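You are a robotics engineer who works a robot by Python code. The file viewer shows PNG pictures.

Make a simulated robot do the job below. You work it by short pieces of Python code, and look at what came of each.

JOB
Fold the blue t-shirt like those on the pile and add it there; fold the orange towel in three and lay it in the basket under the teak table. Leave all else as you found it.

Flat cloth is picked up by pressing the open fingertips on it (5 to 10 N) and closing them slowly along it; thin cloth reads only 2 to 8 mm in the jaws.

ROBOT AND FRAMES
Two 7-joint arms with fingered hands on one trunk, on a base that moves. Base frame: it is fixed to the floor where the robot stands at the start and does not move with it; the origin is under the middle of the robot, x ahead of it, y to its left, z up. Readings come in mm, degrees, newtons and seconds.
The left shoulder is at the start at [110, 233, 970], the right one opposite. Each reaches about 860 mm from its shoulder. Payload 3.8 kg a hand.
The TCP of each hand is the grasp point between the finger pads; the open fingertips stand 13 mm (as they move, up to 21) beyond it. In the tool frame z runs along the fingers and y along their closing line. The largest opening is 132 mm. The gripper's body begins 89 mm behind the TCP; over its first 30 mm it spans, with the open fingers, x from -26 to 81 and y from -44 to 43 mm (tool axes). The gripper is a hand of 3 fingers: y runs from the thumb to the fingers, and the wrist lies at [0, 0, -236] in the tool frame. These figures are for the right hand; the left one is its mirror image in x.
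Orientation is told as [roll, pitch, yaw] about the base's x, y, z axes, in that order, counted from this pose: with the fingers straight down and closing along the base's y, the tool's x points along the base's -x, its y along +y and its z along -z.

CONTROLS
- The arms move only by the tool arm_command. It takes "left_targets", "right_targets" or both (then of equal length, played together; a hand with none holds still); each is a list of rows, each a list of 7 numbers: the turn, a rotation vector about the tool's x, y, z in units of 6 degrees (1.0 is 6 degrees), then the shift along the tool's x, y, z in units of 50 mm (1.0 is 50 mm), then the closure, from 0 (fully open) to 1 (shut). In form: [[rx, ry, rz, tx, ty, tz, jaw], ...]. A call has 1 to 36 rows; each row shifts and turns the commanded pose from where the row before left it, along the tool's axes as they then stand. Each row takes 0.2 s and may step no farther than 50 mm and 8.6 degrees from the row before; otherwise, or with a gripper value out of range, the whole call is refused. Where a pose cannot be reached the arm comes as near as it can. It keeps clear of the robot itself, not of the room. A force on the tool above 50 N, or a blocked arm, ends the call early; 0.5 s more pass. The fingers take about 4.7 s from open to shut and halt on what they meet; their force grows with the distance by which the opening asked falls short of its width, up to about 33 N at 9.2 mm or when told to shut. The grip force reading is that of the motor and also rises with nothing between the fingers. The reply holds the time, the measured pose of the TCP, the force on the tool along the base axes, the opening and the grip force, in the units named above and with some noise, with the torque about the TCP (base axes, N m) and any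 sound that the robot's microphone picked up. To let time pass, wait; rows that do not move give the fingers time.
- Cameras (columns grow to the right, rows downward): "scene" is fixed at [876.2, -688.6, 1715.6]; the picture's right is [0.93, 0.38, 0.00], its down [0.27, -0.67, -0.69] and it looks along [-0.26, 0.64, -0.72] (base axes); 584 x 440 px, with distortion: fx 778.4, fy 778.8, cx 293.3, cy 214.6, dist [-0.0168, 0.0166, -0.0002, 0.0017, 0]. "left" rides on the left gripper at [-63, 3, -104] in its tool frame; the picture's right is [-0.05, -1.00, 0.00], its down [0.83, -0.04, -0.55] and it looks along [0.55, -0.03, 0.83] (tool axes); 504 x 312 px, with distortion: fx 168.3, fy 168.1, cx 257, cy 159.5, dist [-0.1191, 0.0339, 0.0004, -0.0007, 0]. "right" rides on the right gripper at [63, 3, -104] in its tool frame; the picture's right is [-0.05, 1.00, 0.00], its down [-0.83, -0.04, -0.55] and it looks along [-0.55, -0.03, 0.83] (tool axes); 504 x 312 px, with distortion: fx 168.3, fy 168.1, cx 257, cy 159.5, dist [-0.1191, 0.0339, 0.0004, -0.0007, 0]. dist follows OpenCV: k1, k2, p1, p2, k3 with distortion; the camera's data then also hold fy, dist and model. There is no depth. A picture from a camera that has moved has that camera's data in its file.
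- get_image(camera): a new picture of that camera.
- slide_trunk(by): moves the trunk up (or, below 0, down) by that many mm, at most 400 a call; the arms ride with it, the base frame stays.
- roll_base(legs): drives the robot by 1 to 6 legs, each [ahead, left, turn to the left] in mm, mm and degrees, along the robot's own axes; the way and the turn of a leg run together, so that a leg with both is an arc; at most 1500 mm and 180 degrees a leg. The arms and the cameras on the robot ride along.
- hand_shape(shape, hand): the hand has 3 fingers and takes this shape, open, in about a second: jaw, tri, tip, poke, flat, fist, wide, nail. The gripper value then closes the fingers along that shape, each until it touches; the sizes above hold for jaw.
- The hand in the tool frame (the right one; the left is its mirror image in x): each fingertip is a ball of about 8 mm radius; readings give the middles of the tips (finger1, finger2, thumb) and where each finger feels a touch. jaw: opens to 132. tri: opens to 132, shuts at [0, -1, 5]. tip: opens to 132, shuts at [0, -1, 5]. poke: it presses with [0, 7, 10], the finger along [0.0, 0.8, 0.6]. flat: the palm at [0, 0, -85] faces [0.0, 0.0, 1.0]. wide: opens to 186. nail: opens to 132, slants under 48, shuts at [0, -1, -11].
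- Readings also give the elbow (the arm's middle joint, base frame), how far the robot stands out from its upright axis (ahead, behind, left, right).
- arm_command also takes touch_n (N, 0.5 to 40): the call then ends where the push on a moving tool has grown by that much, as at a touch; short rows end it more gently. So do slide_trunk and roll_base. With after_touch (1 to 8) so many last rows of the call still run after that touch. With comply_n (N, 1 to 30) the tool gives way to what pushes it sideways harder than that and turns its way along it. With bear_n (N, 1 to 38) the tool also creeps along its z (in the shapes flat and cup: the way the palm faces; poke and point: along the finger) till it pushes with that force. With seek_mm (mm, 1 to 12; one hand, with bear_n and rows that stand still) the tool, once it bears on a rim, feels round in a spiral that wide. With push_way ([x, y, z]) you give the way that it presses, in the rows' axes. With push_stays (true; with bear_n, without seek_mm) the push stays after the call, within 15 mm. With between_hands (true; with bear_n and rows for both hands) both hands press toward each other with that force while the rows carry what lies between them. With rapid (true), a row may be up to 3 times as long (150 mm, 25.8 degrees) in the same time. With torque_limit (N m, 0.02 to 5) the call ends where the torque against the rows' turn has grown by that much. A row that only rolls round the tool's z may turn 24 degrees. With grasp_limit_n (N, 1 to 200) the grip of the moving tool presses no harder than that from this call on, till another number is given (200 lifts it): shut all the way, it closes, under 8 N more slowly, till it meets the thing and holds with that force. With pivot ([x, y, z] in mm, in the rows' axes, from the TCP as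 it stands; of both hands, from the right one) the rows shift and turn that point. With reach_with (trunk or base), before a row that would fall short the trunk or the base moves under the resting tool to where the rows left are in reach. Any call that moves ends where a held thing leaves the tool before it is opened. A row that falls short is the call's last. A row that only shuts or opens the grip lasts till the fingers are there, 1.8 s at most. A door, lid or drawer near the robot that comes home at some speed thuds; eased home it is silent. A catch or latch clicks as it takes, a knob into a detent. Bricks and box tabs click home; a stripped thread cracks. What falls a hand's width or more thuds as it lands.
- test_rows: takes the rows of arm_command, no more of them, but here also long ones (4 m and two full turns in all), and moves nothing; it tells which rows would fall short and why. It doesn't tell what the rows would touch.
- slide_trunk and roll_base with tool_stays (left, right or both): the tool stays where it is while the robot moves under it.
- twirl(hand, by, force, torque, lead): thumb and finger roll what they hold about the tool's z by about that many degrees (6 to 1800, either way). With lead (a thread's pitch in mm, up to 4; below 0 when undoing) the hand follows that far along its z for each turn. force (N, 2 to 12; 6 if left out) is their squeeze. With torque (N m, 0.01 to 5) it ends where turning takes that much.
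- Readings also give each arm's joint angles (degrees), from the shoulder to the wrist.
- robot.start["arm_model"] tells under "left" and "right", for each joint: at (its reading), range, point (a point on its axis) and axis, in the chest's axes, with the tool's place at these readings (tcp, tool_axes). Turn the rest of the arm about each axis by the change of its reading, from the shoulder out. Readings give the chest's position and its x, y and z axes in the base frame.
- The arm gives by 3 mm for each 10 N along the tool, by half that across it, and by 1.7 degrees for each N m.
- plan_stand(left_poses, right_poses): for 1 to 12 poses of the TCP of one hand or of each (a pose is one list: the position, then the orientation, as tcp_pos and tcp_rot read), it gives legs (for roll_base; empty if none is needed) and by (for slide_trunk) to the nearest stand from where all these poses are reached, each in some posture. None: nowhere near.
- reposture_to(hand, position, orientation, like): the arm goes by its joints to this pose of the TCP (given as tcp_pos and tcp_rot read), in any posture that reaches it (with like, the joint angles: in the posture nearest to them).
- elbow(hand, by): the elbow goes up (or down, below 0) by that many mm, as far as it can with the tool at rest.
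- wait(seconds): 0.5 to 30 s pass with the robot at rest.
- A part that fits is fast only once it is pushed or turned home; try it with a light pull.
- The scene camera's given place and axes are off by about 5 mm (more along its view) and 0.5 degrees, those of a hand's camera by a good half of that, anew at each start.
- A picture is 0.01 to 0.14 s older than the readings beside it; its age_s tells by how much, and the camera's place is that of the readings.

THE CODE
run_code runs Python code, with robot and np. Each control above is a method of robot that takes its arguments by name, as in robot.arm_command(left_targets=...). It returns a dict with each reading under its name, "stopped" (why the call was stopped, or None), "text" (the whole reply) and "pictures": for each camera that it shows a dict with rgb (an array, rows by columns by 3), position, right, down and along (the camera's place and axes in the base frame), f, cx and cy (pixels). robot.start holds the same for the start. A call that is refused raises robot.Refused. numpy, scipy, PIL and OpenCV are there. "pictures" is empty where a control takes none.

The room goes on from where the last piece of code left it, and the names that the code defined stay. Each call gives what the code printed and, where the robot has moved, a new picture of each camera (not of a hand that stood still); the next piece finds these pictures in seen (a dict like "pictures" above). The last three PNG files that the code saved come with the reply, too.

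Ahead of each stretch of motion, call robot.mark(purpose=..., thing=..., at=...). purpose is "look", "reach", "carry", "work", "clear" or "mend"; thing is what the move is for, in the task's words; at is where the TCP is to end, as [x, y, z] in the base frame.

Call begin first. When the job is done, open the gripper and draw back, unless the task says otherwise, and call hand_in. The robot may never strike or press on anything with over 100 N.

Request:
begin()

```text
The code runs in /workdir/runs/start0.
clock: 0.0
left_tcp_pos: [440.6, 214.9, 886.4]
left_tcp_rot: [-0.1, 0.4, -0.3]
left_ft_force: [0.0, 0.0, 0.0]
left_torque: [0.0, 0.0, 0.0]
left_width: 131.8
left_gripper_force: 0.1
left_shape: jaw
left_fingertips: [[-12.0, 74.3, 4.8], [12.0, 73.7, 4.7], [0.0, -75.1, 3.7]]
left_joint angles: [135.6, 84.7, -74.1, 118.9, -65.8, 97.9, -23.6]
left_elbow: [300.9, 473.0, 1070.2]
right_tcp_pos: [351.0, -126.3, 1009.4]
right_tcp_rot: [0.4, -0.1, -0.2]
right_ft_force: [0.0, 0.0, 0.0]
right_torque: [0.0, 0.0, 0.0]
right_width: 131.8
right_gripper_force: 0.0
right_shape: jaw
right_fingertips: [[11.8, 73.7, 4.8], [-11.9, 74.4, 5.4], [0.4, -74.7, 3.6]]
right_joint angles: [155.9, 71.5, -68.7, 116.3, 133.7, -105.3, -2.0]
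right_elbow: [319.0, -408.0, 1146.0]
trunk travel left (down, up): [-257.0, 225.0]
robot x, y, heading: [-0.5, -0.4, 0.1]
stands out: [530.0, 300.0, 540.0, 480.0]
chest position: [62.3, -0.1, 961.4]
chest axes: [[0.8195, 0.0, -0.573], [0.0, 1.0, 0.0], [0.573, 0.0, 0.8195]]
at 0 s; pictures: scene, right, left
```

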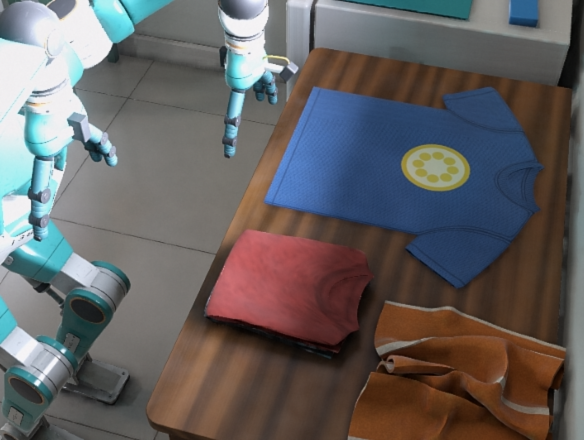

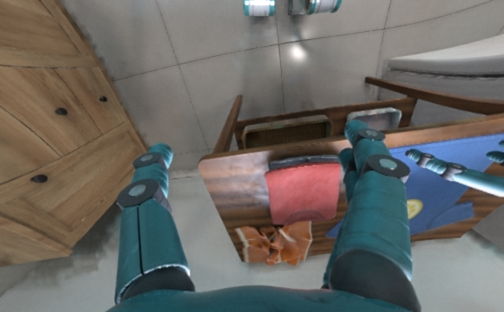

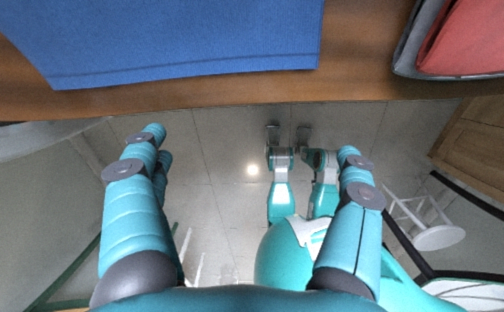

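```python
from PIL import Image
import cv2
print(robot.start.keys())
P=robot.start['pictures']
for k,v in P.items():
    print(k,{a:(b if a!='rgb' else b.shape) for a,b in v.items()})
def save(p,name,s=3):
    im=Image.fromarray(np.asarray(p['rgb'] if isinstance(p,dict) else p).astype(np.uint8))
    im.resize((im.width*s,im.height*s),Image.LANCZOS).save(name)
for k in P: save(P[k],k+'0.png',3)
print(robot.start['arm_model'])
```

```text
dict_keys(['stopped', 'text', 'clock', 'left_tcp_pos', 'left_tcp_rot', 'left_ft_force', 'left_torque', 'left_width', 'left_gripper_force', 'left_shape', 'left_fingertips', 'left_joint angles', 'left_elbow', 'right_tcp_pos', 'right_tcp_rot', 'right_ft_force', 'right_torque', 'right_width', 'right_gripper_force', 'right_shape', 'right_fingertips', 'right_joint angles', 'right_elbow', 'trunk travel left (down, up)', 'robot x, y, heading', 'stands out', 'chest position', 'chest axes', 'pictures', 'arm_model'])
scene {'position': array([ 876.2, -688.6, 1715.6]), 'right': array([0.9263, 0.3769, 0.    ]), 'down': array([ 0.2725, -0.6696, -0.6909]), 'along': array([-0.2604,  0.64  , -0.7229]), 'f': 778.4, 'cx': 293.3, 'cy': 214.6, 'fy': 778.8, 'dist': array([-0.0168,  0.0166, -0.0002,  0.0017,  0.    ]), 'model': 'radial', 'age_s': 0.042, 'rgb': (440, 584, 3)}
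right {'position': array([ 288.1, -123.1, 1113.8]), 'right': array([0.055 , 0.9985, 0.0079]), 'down': array([ 0.83  , -0.0502,  0.5554]), 'along': array([ 0.555 , -0.024 , -0.8315]), 'f': 168.3, 'cx': 257.0, 'cy': 159.5, 'fy': 168.1, 'dist': array([-0.1191,  0.0339,  0.0004, -0.0007,  0.    ]), 'model': 'radial', 'age_s': 0.014, 'rgb': (312, 504, 3)}
left {'position': array([504.4, 217.3, 990.9]), 'right': array([ 4.790e-02, -9.989e-01,  4.000e-04]), 'down': array([-0.8273, -0.0394,  0.5604]), 'along': array([-0.5597, -0.0271, -0.8283]), 'f': 168.3, 'cx': 257.0, 'cy': 159.5, 'fy': 168.1, 'dist': array([-0.1191,  0.0339,  0.0004, -0.0007,  0.    ]), 'model': 'radial', 'age_s': 0.035, 'rgb': (312, 504, 3)}
{'left': {'at': [135.55, 84.68, -74.07, 118.93, -65.8, 97.94, -23.56], 'range': [[-66.0, 170.0], [-23.0, 147.0], [-147.0, 147.0], [2.0, 144.0], [-164.0, 164.0], [-115.0, 115.0], [-172.0, 172.0]], 'point': [[20.0, 173.9, 0.0], [34.3, 232.6, 33.4], [60.2, 310.1, 85.1], [133.3, 473.5, 225.7], [169.5, 399.1, 281.4], [218.8, 215.0, 349.7], [250.0, 215.0, 304.4]], 'axis': [[0.0, -0.9553, -0.2955], [-0.7139, -0.2069, 0.669], [-0.268, -0.8018, -0.5341], [0.864, 0.0452, -0.5014], [-0.2433, 0.9094, -0.3373], [0.7562, 0.3956, 0.5211], [-0.5679, 0.0014, 0.8231]], 'slides': [False, False, False, False, False, False, False], 'tcp': [353.0, 214.7, 155.1], 'tool_axes': [[-0.8231, 0.0045, -0.5679], [0.0045, 1.0, 0.0014], [0.5679, -0.0014, -0.8231]]}, 'right': {'at': [155.87, 71.47, -68.73, 116.31, 133.71, -105.27, -1.96], 'range': [[-66.0, 170.0], [-23.0, 147.0], [-147.0, 147.0], [2.0, 144.0], [-164.0, 164.0], [-115.0, 115.0], [-172.0, 172.0]], 'point': [[20.0, -173.9, 0.0], [28.3, -231.4, 37.3], [51.4, -291.2, 109.7], [104.7, -408.0, 297.7], [98.8, -322.7, 349.0], [73.4, -128.0, 398.0],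 [105.0, -127.6, 353.0]], 'axis': [[0.0, -0.9553, 0.2955], [0.9126, -0.1208, -0.3905], [0.2387, -0.6181, 0.749], [-0.9709, -0.1692, 0.1698], [-0.1253, 0.9621, 0.2422], [0.8186, -0.0377, 0.5732], [0.5738, 0.0072, -0.819]], 'slides': [False, False, False, False, False, False, False], 'tcp': [209.0, -126.3, 204.5], 'tool_axes': [[-0.819, 0.0035, -0.5738], [-0.0013, 1.0, 0.0079], [0.5738, 0.0072, -0.819]]}}
at 0 s; pictures: scene0.png, right0.png, left0.png
```

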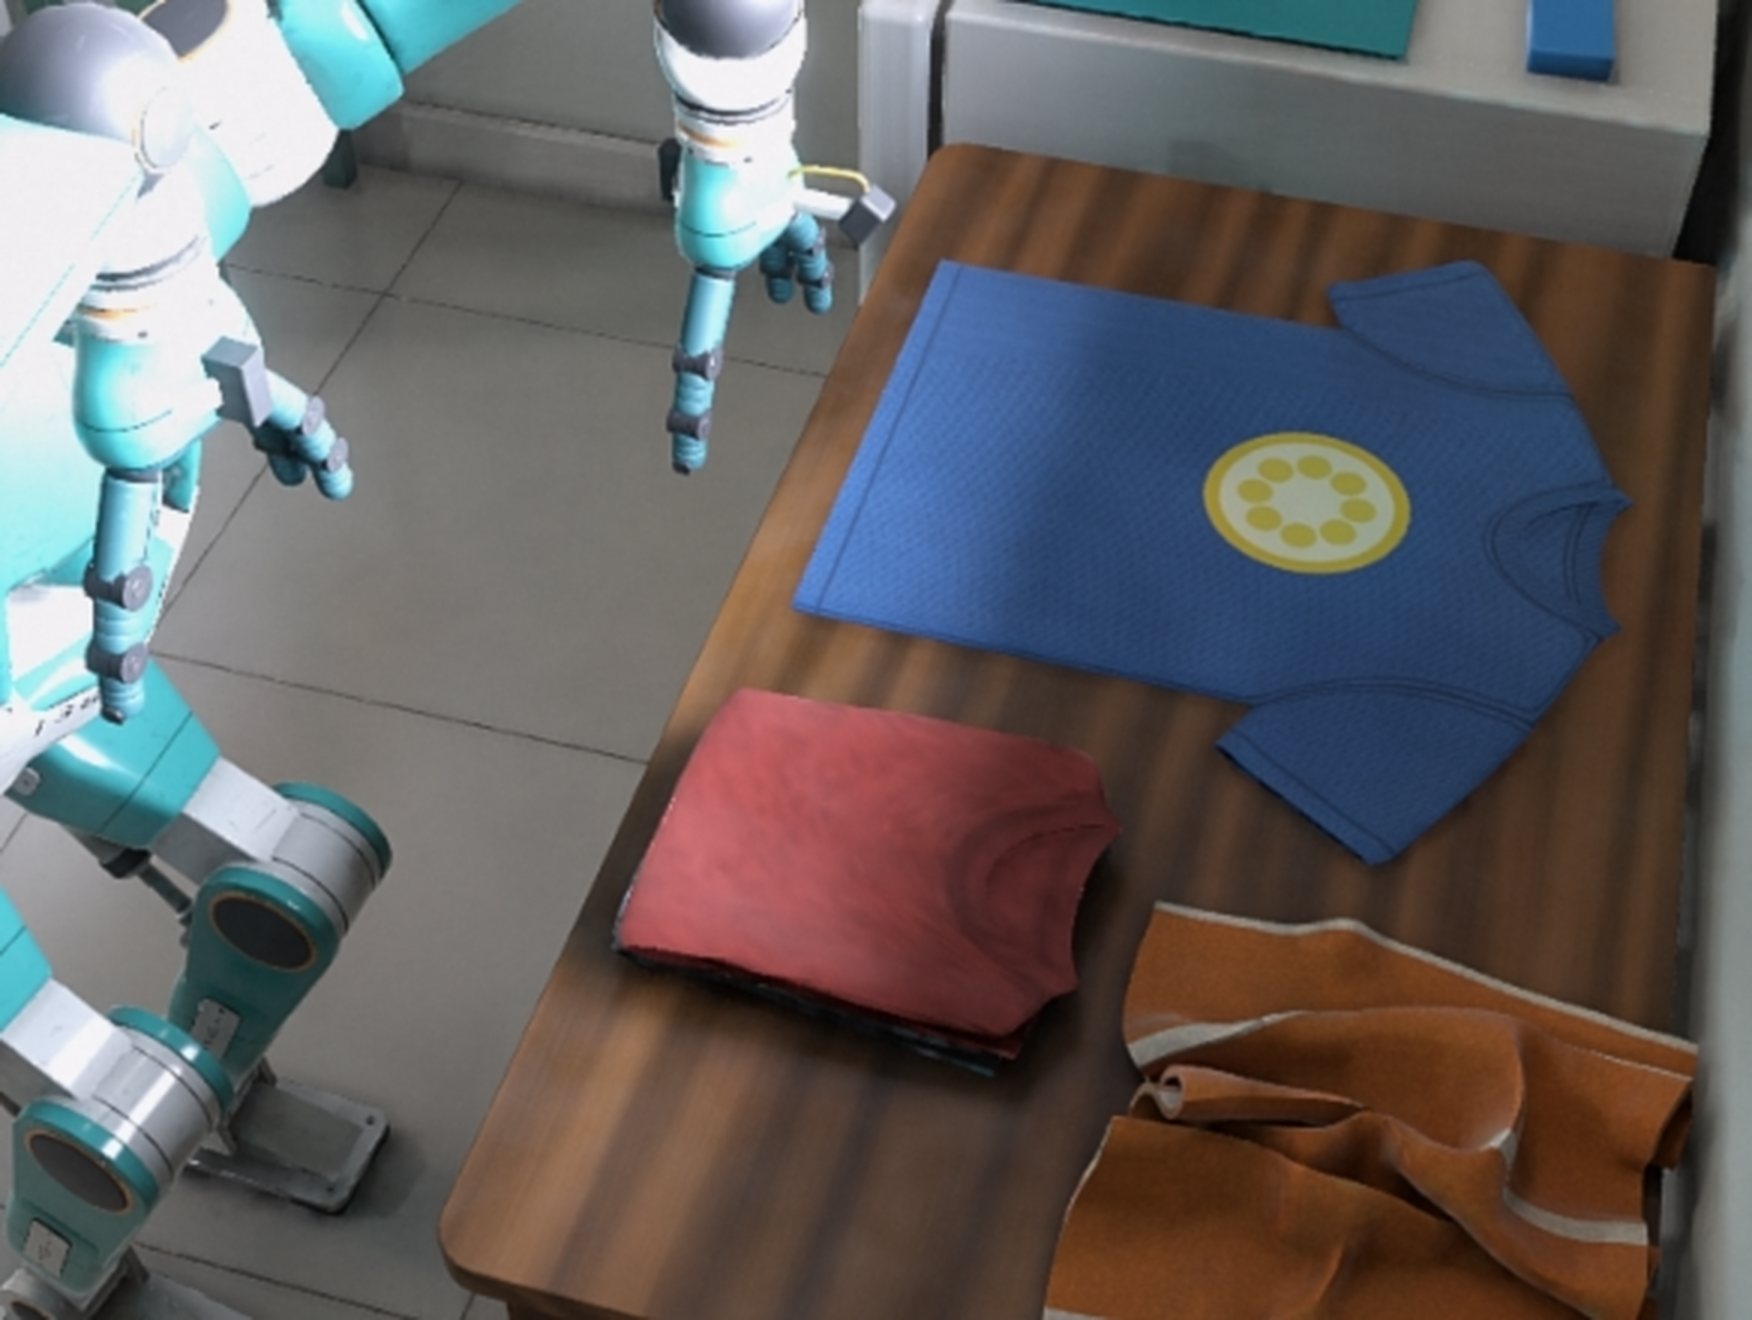

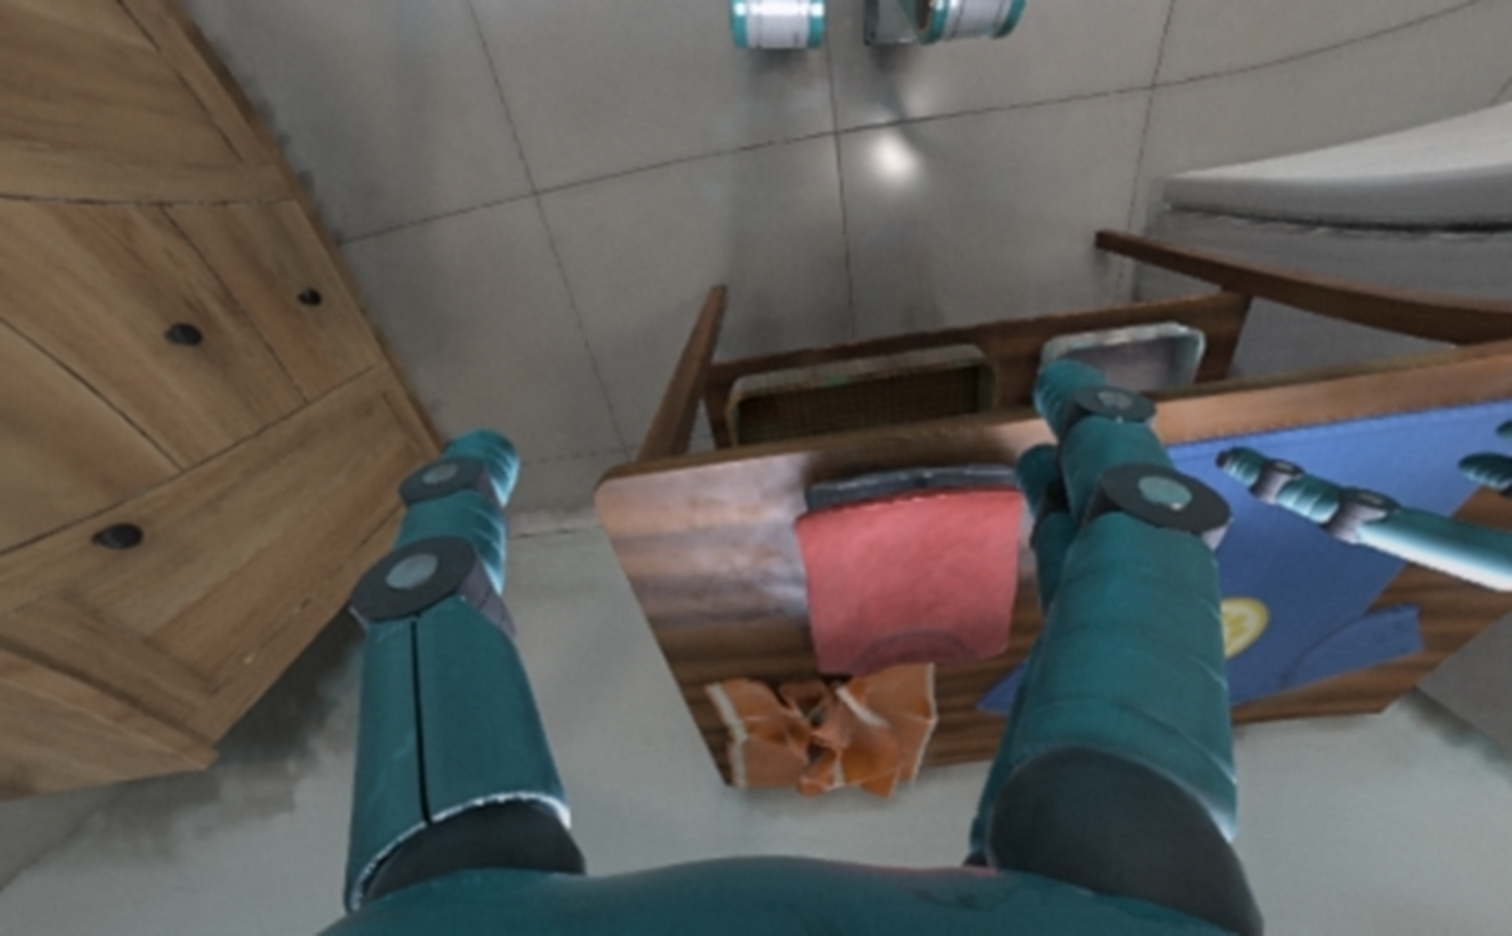

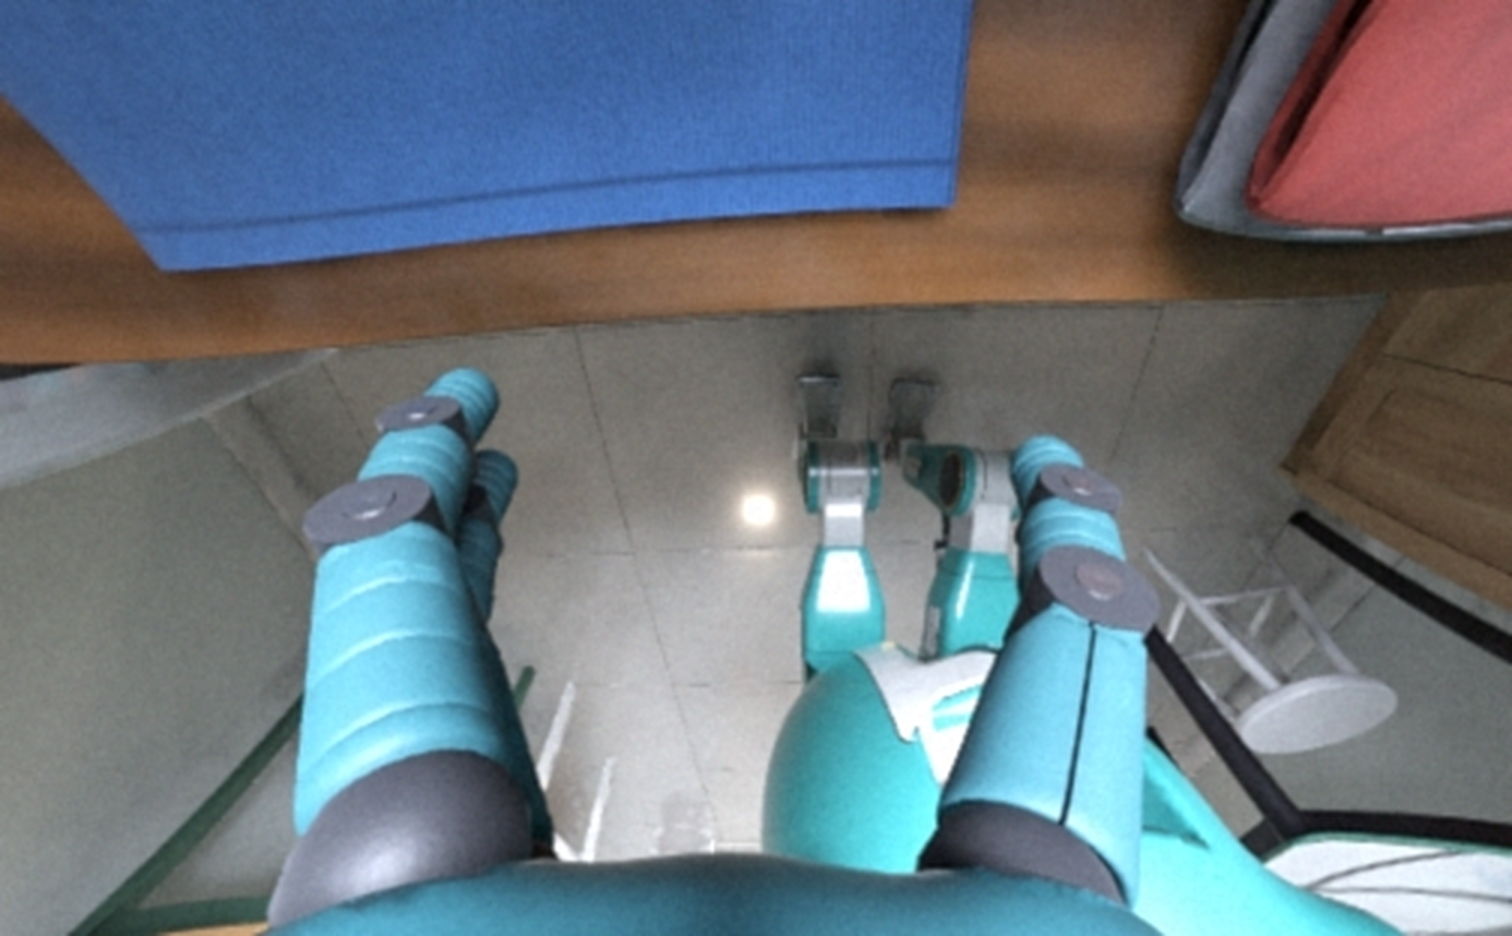

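```python
def ray(p,u,v):
    K=np.array([[p['f'],0,p['cx']],[0,p.get('fy',p['f']),p['cy']],[0,0,1]])
    n=cv2.undistortPointsIter(np.array([[[u,v]]],float),K,np.array(p['dist'],float),None,None,(cv2.TERM_CRITERIA_COUNT|cv2.TERM_CRITERIA_EPS,100,1e-9))[0,0]
    d=n[0]*np.array(p['right'])+n[1]*np.array(p['down'])+np.array(p['along'])
    return np.array(p['position'],float),d/np.linalg.norm(d)
def px(u,v,s=3): return ((u+0.5)/s-0.5,(v+0.5)/s-0.5)
def tri(*obs):
    A=np.zeros((3,3));b=np.zeros(3);rs=[]
    for p,(u,v) in obs:
        o,d=ray(p,u,v);M=np.eye(3)-np.outer(d,d);A+=M;b+=M@o;rs.append((o,d))
    x=np.linalg.solve(A,b)
    return x.round(1),[round(float(np.linalg.norm(np.cross(x-o,d))),1) for o,d in rs]
def onz(p,uv,z):
    o,d=ray(p,*uv);return (o+d*(z-o[2])/d[2]).round(1)
def proj(p,X):
    X=np.asarray(X,float).reshape(-1,3)-np.array(p['position'])
    x=X@np.array(p['right']);y=X@np.array(p['down']);z=X@np.array(p['along'])
    a=x/z;b=y/z;r2=a*a+b*b;k1,k2,p1,p2,k3=p['dist']
    g=1+k1*r2+k2*r2**2+k3*r2**3
    u=a*g+2*p1*a*b+p2*(r2+2*a*a);v=b*g+p1*(r2+2*b*b)+2*p2*a*b
    uv=np.stack([p['f']*u+p['cx'],p.get('fy',p['f'])*v+p['cy']],1)
    uv[z<=1]=-1000
    return uv
S=P['scene'];L=P['left'];R=P['right']
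print(tri((S,px(942,261)),(L,px(162,270))))
print(tri((S,px(793,607)),(L,px(950,207))))
print('sleeve',tri((S,px(1377,866)),(R,px(977,708))))
print('sleeve2',tri((S,px(1329,285)),(R,px(1417,605))))
print('sleeve2',tri((S,px(1478,262)),(R,px(1422,650))))
print('red',tri((S,px(735,690)),(L,px(1252,210))))
print('red2',tri((S,px(620,945)),(R,px(797,520))))
print('towel',tri((S,px(1157,903)),(R,px(932,665))))
```

```text
(array([469.4, 411.2, 833. ]), [0.5, 0.5])
(array([487.2, 147.4, 781.7]), [4.2, 4.2])
sleeve (array([832.1,  84.4, 794.2]), [4.3, 4.3])
sleeve2 (array([690.8, 522.1, 801.8]), [1.2, 1.2])
sleeve2 (array([772.9, 586.9, 798.6]), [1.8, 1.8])
red (array([497.4,  51.8, 812.5]), [4.9, 4.9])
red2 (array([ 515.7, -119.7,  822.3]), [5.4, 5.4])
towel (array([737.7,  17.4, 797.5]), [3.7, 3.7])
at 0 s; pictures: none, as the robot has not moved
```

```python
from PIL import ImageDraw
def top(p,z,name=None,xr=(380,1150),yr=(-450,720),res=1.0,grid=50):
    xs=np.arange(xr[1],xr[0],-res);ys=np.arange(yr[1],yr[0],-res)
    X,Y=np.meshgrid(xs,ys,indexing='ij')
    uv=proj(p,np.stack([X.ravel(),Y.ravel(),np.full(X.size,z)],1)).astype(np.float32)
    im=cv2.remap(np.asarray(p['rgb']).astype(np.uint8),uv[:,0].reshape(X.shape),uv[:,1].reshape(X.shape),cv2.INTER_CUBIC)
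    I=Image.fromarray(im);d=ImageDraw.Draw(I,'RGBA')
    if grid:
        for x in range(int(np.ceil(xr[0]/grid))*grid,xr[1],grid):
            r=(xr[1]-x)/res;d.line([(0,r),(I.width,r)],fill=(255,255,255,90 if x%100==0 else 35));d.text((2,r-11),str(x),fill=(255,255,0,255))
        for y in range(int(np.ceil(yr[0]/grid))*grid,yr[1],grid):
            c=(yr[1]-y)/res;d.line([(c,0),(c,I.height)],fill=(255,255,255,90 if y%100==0 else 35));d.text((c+2,2),str(y),fill=(255,255,0,255))
    if name:I.save(name)
    return I
top(S,790,'t1.png',res=0.75);top(R,790,'t2.png',res=0.75);top(L,790,'t3.png',res=0.75)
```

```text
at 0 s; pictures: t1.png, t2.png, t3.png
```

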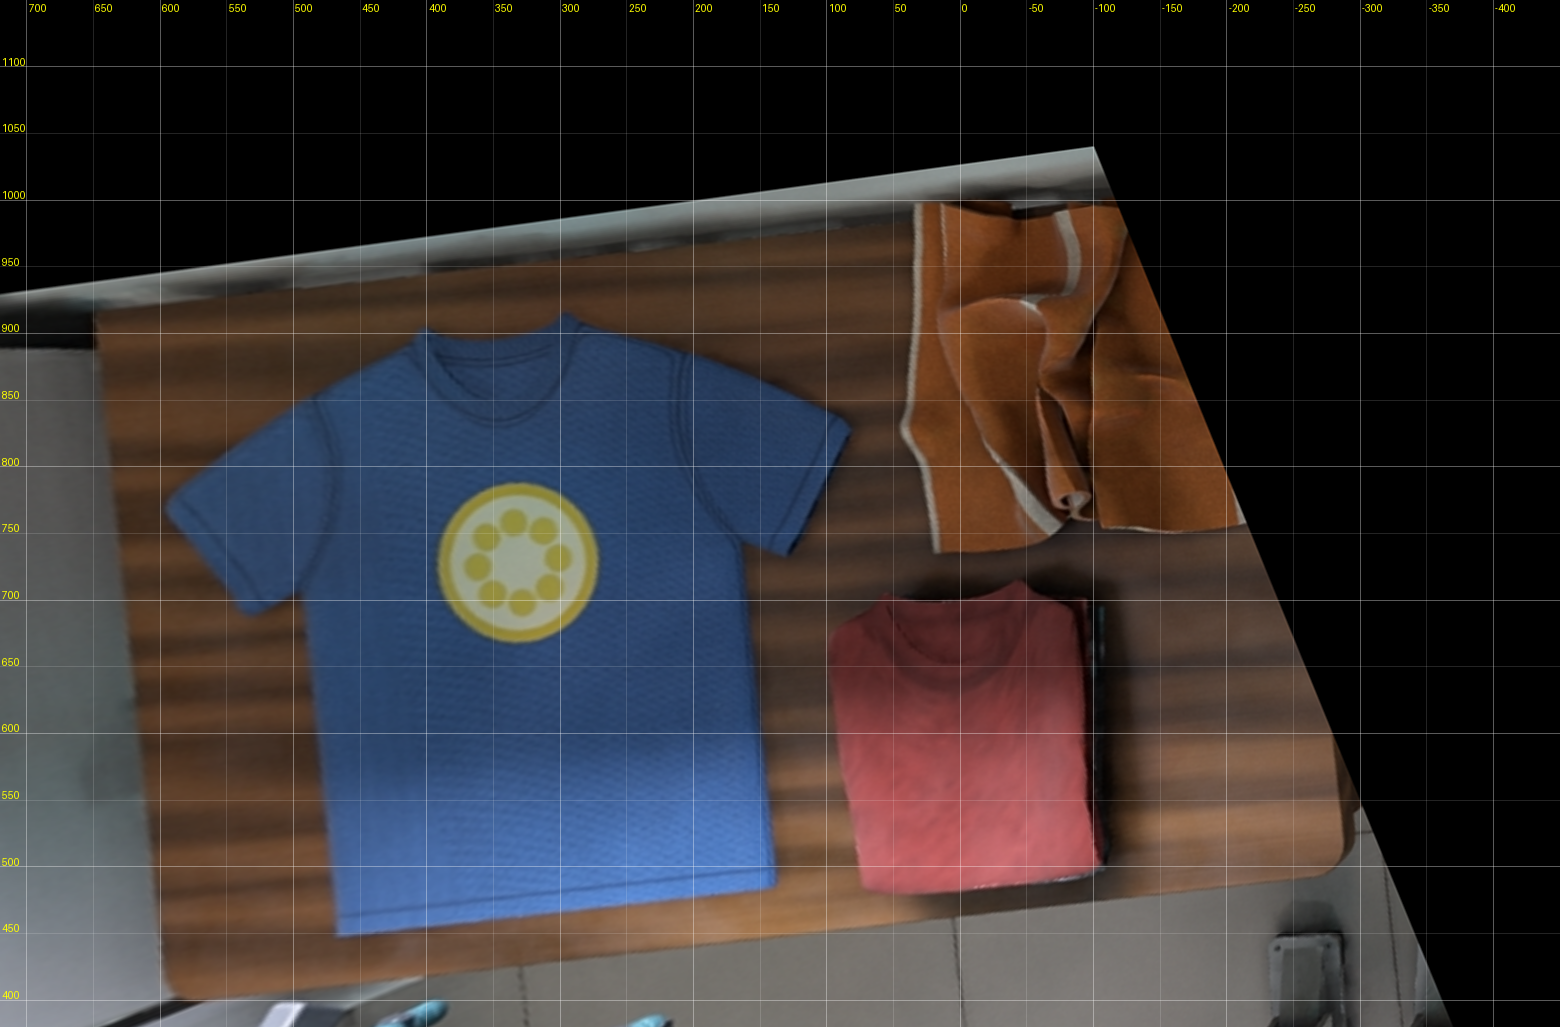

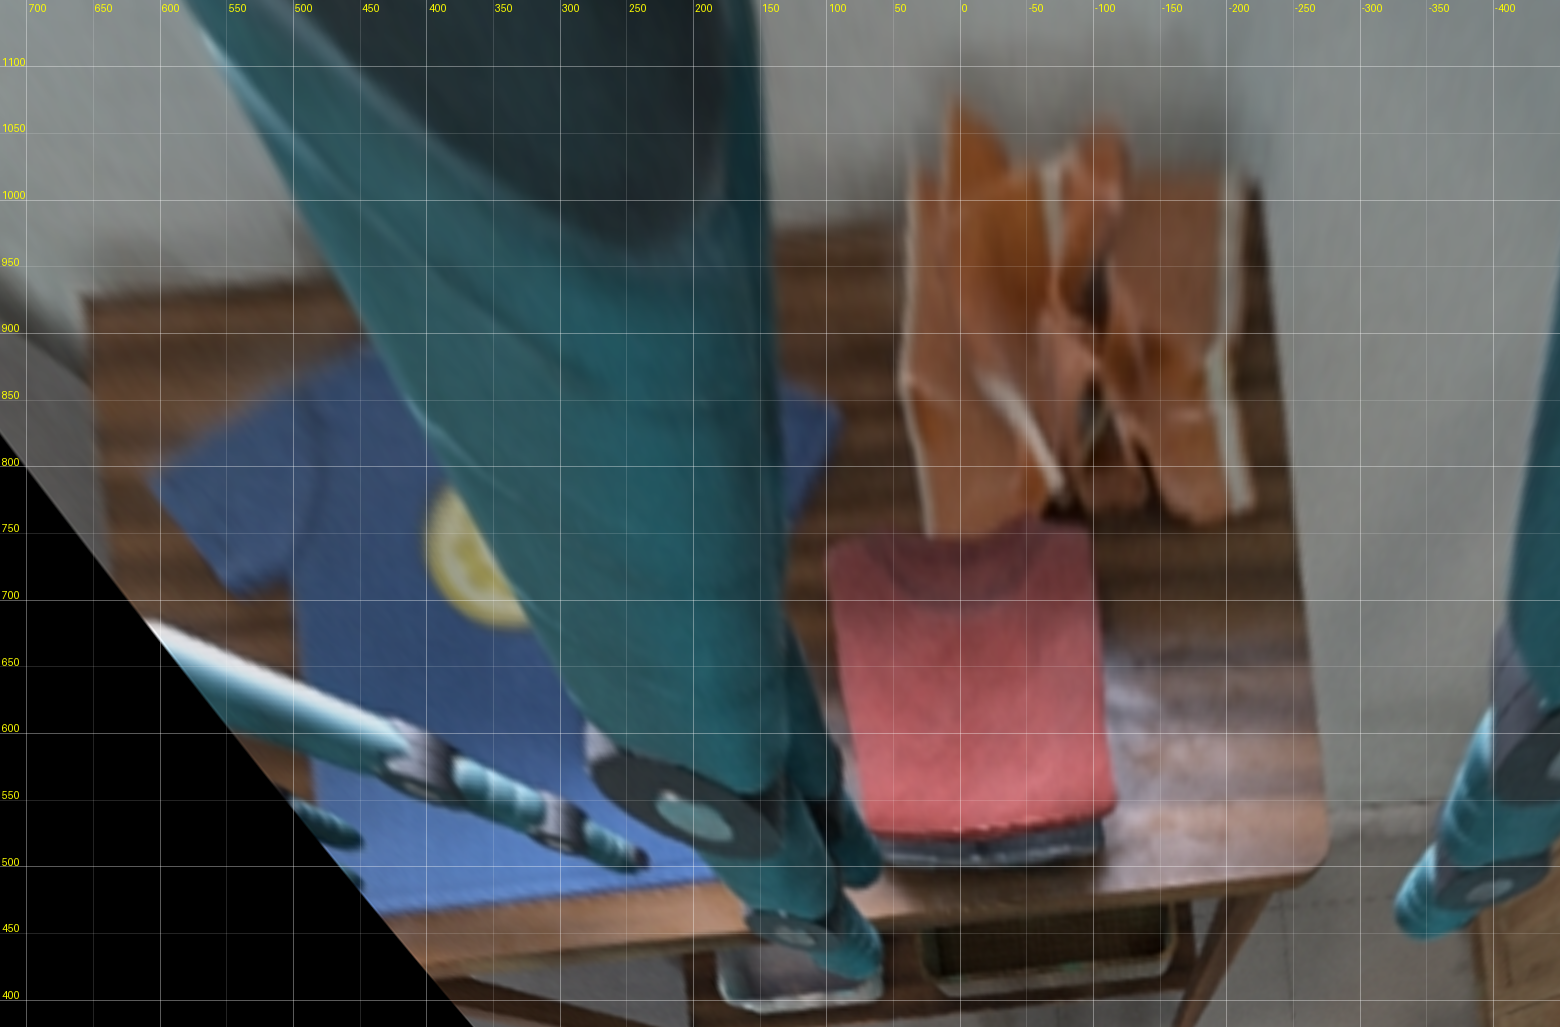

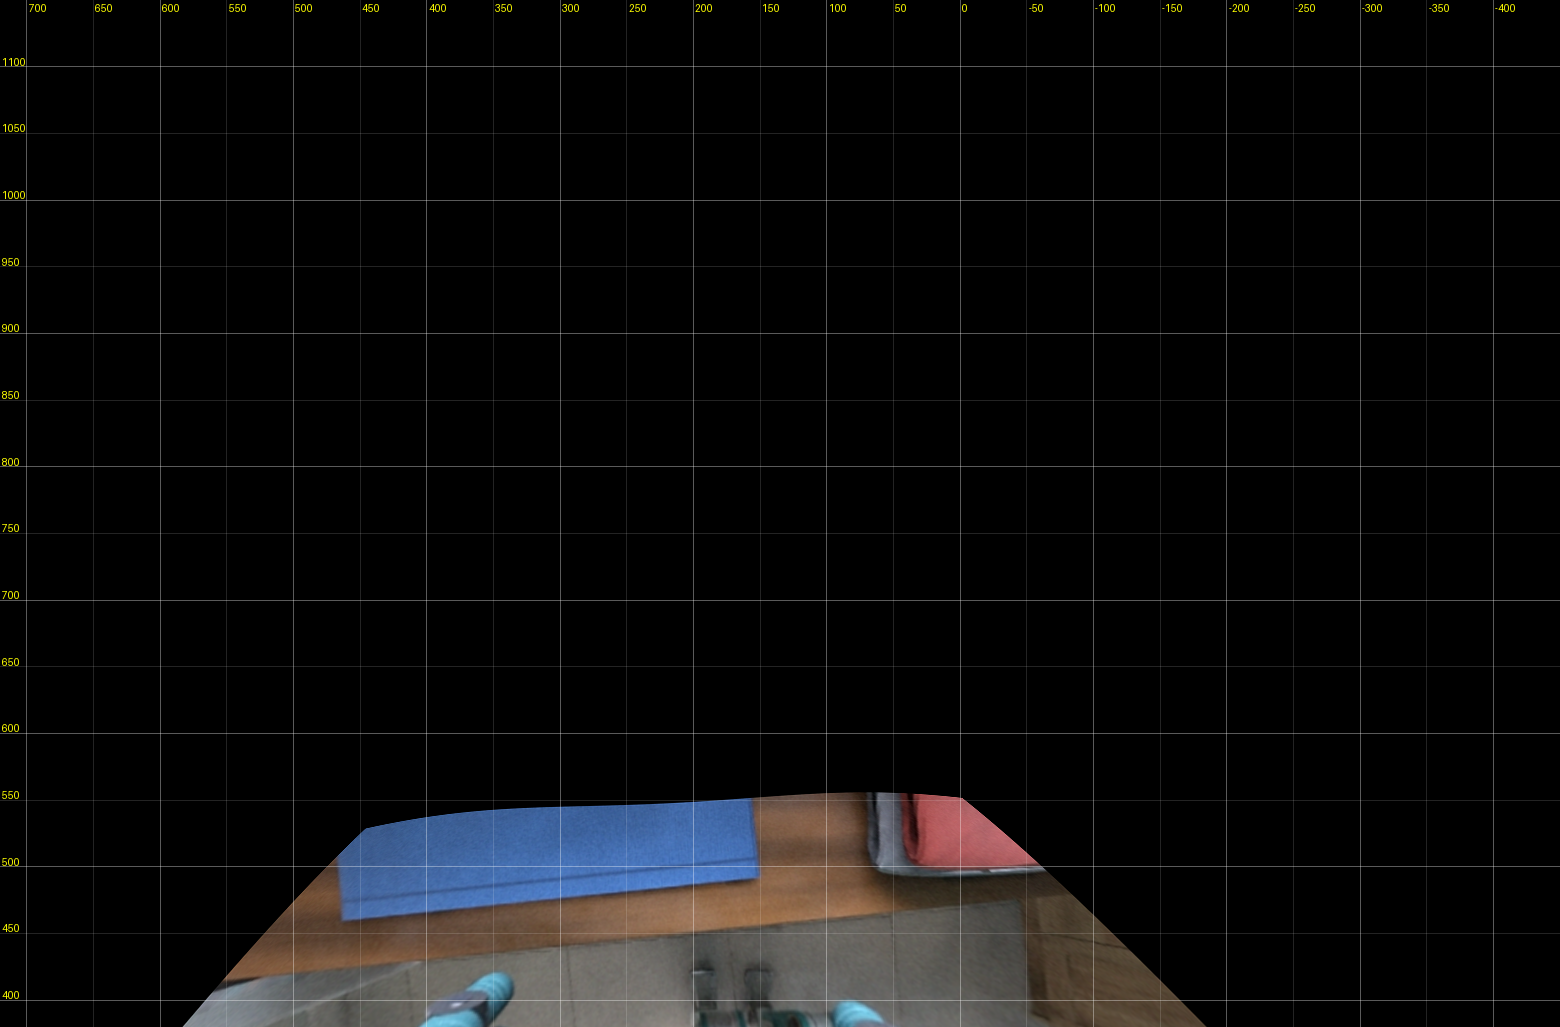

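```python
import datetime
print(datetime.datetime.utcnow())
def grab(cam,n=6):
    ims=[]
    for i in range(n):
        r=robot.get_image(camera=cam)
        p=r['pictures'][cam] if 'pictures' in r else r
        ims.append(np.asarray(p['rgb']).astype(np.float32))
    p=dict(p);p['rgb']=np.mean(ims,0).round().astype(np.uint8);return p
def crop(p,box,name,s=8,gamma=1.0):
    a=np.asarray(p['rgb'])[box[1]:box[3],box[0]:box[2]].astype(np.float32)/255
    a=(a**gamma*255).astype(np.uint8)
    Image.fromarray(a).resize((a.shape[1]*s,a.shape[0]*s),Image.BICUBIC).save(name)
S=grab('scene');R=grab('right');L=grab('left')
S0,R0,L0=S,R,L
crop(S,(190,215,400,375),'a.png',7,0.6)
crop(R,(190,60,430,280),'b.png',6,0.6)
crop(S,(390,75,560,300),'c.png',6,0.7)
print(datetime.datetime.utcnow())
```

```text
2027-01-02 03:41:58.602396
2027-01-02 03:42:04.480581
at 0 s; pictures: a.png, b.png, c.png
```

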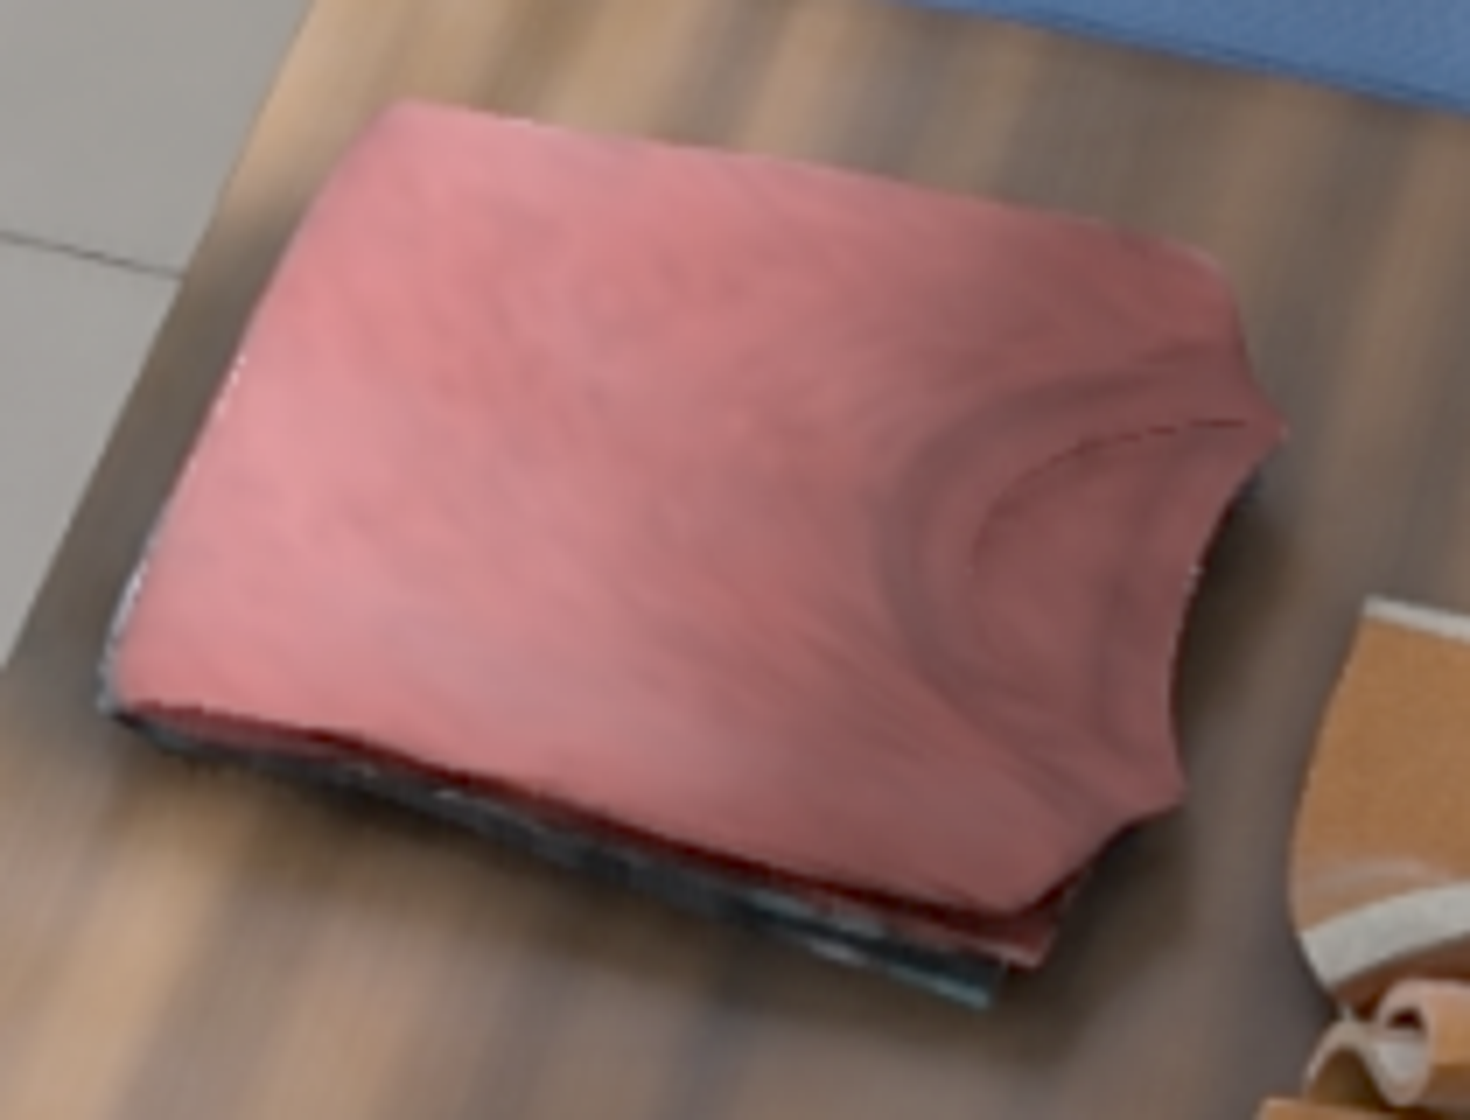

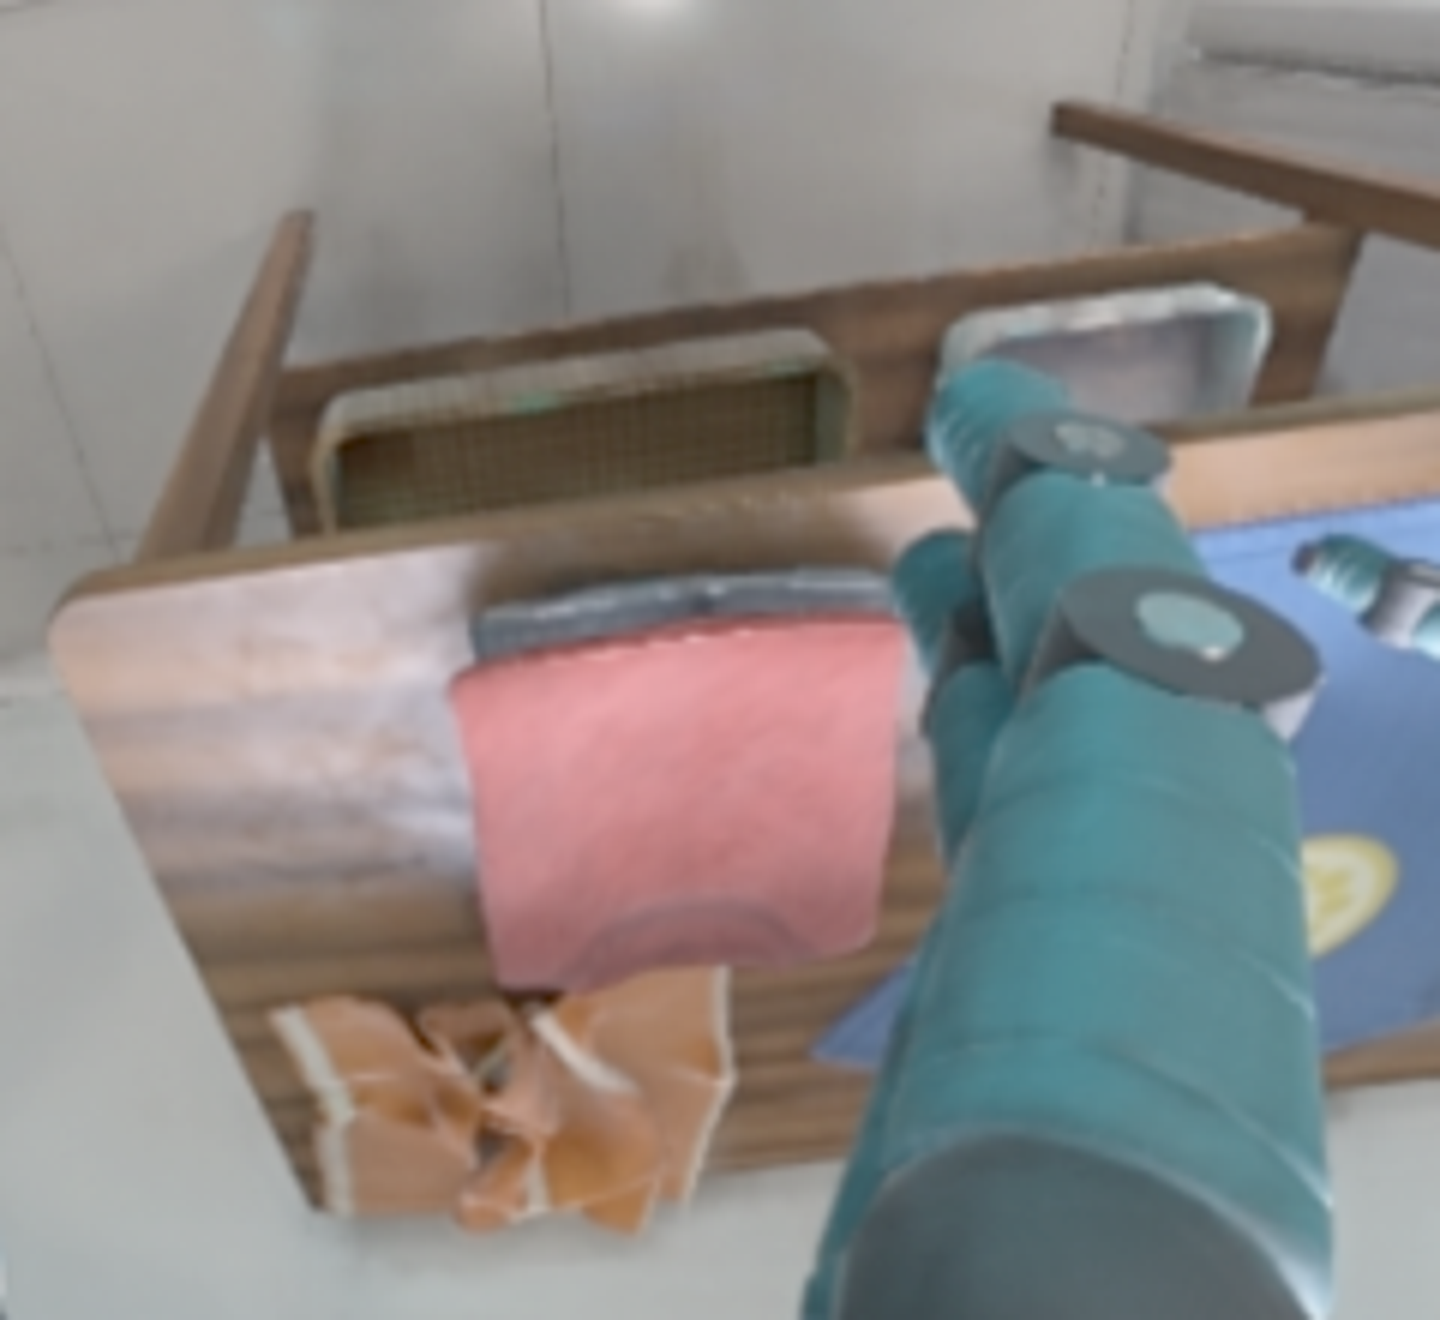

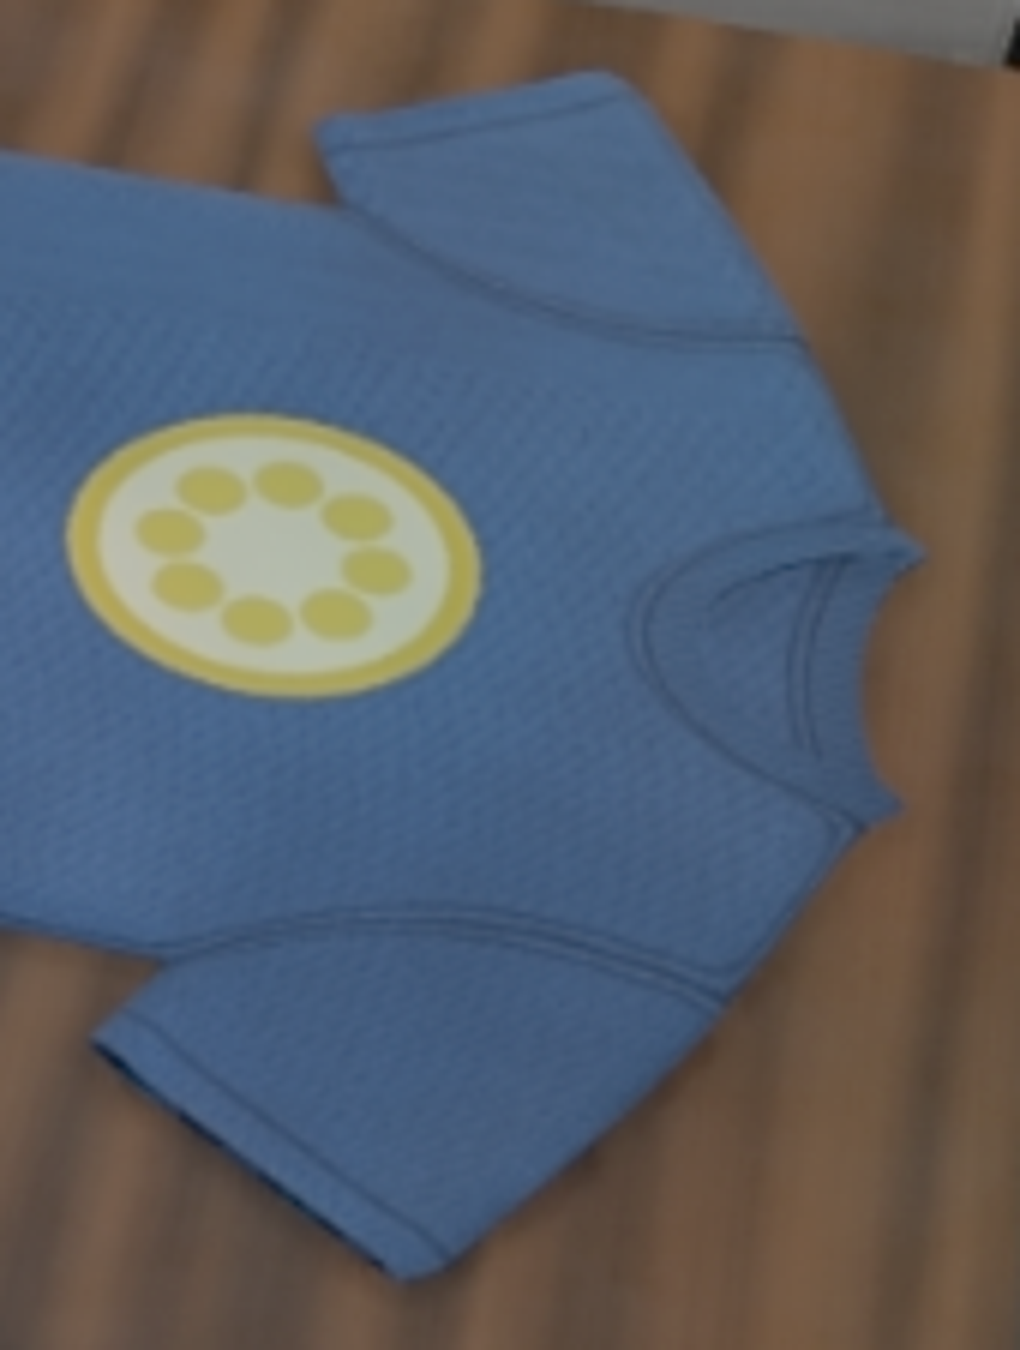

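```python
from scipy.spatial.transform import Rotation as Rot
from scipy.optimize import least_squares
def adj(p,d):
    q=dict(p);M=Rot.from_rotvec(np.radians(d[3:6])).as_matrix()
    q['position']=np.array(p['position'])+d[:3]
    for k in('right','down','along'):q[k]=M@np.array(p[k])
    return q
obs=[dict(s=px(942,261),l=px(162,270)),dict(s=px(793,607),l=px(950,207)),dict(s=px(1377,866),r=px(977,708)),dict(s=px(1329,285),r=px(1417,605)),dict(s=px(1478,262),r=px(1422,650)),dict(s=px(1157,903),r=px(932,665)),dict(s=px(1712,265),r=px(1382,712)),dict(s=px(1306,502),r=px(1232,630))][:7]
cams=dict(s=S,l=L,r=R)
def res(x):
    z=x[0];c={k:adj(cams[k],x[1+6*i:7+6*i]) for i,k in enumerate('slr')};o=[]
    for j,ob in enumerate(obs):
        X=[x[19+2*j],x[20+2*j],z]
        for k,uv in ob.items():o+=list((proj(c[k],X)[0]-uv)/0.7)
    o+=list(x[1:4]/4)+list(x[4:7]/0.4)+list(x[7:10]/3.5)+list(x[10:13]/0.35)+list(x[13:16]/3.5)+list(x[16:19]/0.35)
    return o
x0=np.r_[785,np.zeros(18),np.concatenate([onz(S,o['s'],785)[:2] for o in obs])]
f=least_squares(res,x0);print(f.x[:19].round(2),f.cost);print(f.x[19:].reshape(-1,2).round(0))
cv=np.linalg.inv(f.jac.T@f.jac);print('sd z',cv[0,0]**.5)
cr=lambda u,v:(190+(u+.5)/6-.5,60+(v+.5)/6-.5)
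print('legs',onz(R,cr(300,212),0),onz(R,cr(1055,118),0))
for z in(150,200,250,300,350,400,450):
    print(z,'shelf',onz(R,cr(270,375),z),onz(R,cr(1360,228),z),'basket bottom',onz(R,cr(330,398),z),onz(R,cr(810,328),z),'rim',onz(R,cr(315,445),z),onz(R,cr(850,375),z))
```

```text
[ 7.8439e+02  1.5000e+00  1.2200e+00  2.3000e-01  5.0000e-02 -2.5000e-01
 -2.7000e-01  1.6600e+00 -6.3000e-01  3.5500e+00  1.0000e-01 -4.0000e-02
  1.3000e-01 -2.8100e+00 -3.0000e-01 -3.7200e+00 -2.0000e-02  2.2000e-01
 -1.0000e-02] 5.299791152472151
[[459. 475.]
 [493. 148.]
 [841.  90.]
 [700. 546.]
 [783. 608.]
 [745.  25.]
 [926. 662.]]
sd z 3.503170579446515
legs [ 525.9 -239.3    0. ] [454.6 573.3   0. ]
150 shelf [ 652.  -270.9  150. ] [538.8 836.1 150. ] basket bottom [ 680.5 -212.9  150. ] [629.3 272.1 150. ] rim [ 731.8 -233.5  150. ] [681.1 322.4 150. ]
200 shelf [ 633.1 -263.2  200. ] [525.8 786.4 200. ] basket bottom [ 660.1 -208.3  200. ] [611.6 251.6 200. ] rim [ 708.8 -227.8  200. ] [660.7 299.3 200. ]
250 shelf [ 614.2 -255.5  250. ] [512.8 736.6 250. ] basket bottom [ 639.8 -203.6  250. ] [593.9 231.1 250. ] rim [ 685.8 -222.   250. ] [640.3 276.2 250. ]
300 shelf [ 595.3 -247.9  300. ] [499.8 686.9 300. ] basket bottom [ 619.4 -198.9  300. ] [576.2 210.6 300. ] rim [ 662.8 -216.3  300. ] [620.  253.1 300. ]
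350 shelf [ 576.5 -240.2  350. ] [486.8 637.1 350. ] basket bottom [ 599.1 -194.3  350. ] [558.5 190.1 350. ] rim [ 639.8 -210.6  350. ] [599.6 229.9 350. ]
400 shelf [ 557.6 -232.5  400. ] [473.8 587.3 400. ] basket bottom [ 578.7 -189.6  400. ] [540.8 169.6 400. ] rim [ 616.7 -204.8  400. ] [579.2 206.8 400. ]
450 shelf [ 538.7 -224.9  450. ] [460.8 537.6 450. ] basket bottom [ 558.3 -185.   450. ] [523.1 149.1 450. ] rim [ 593.7 -199.1  450. ] [558.8 183.7 450. ]
at 0 s; pictures: none, as the robot has not moved
```

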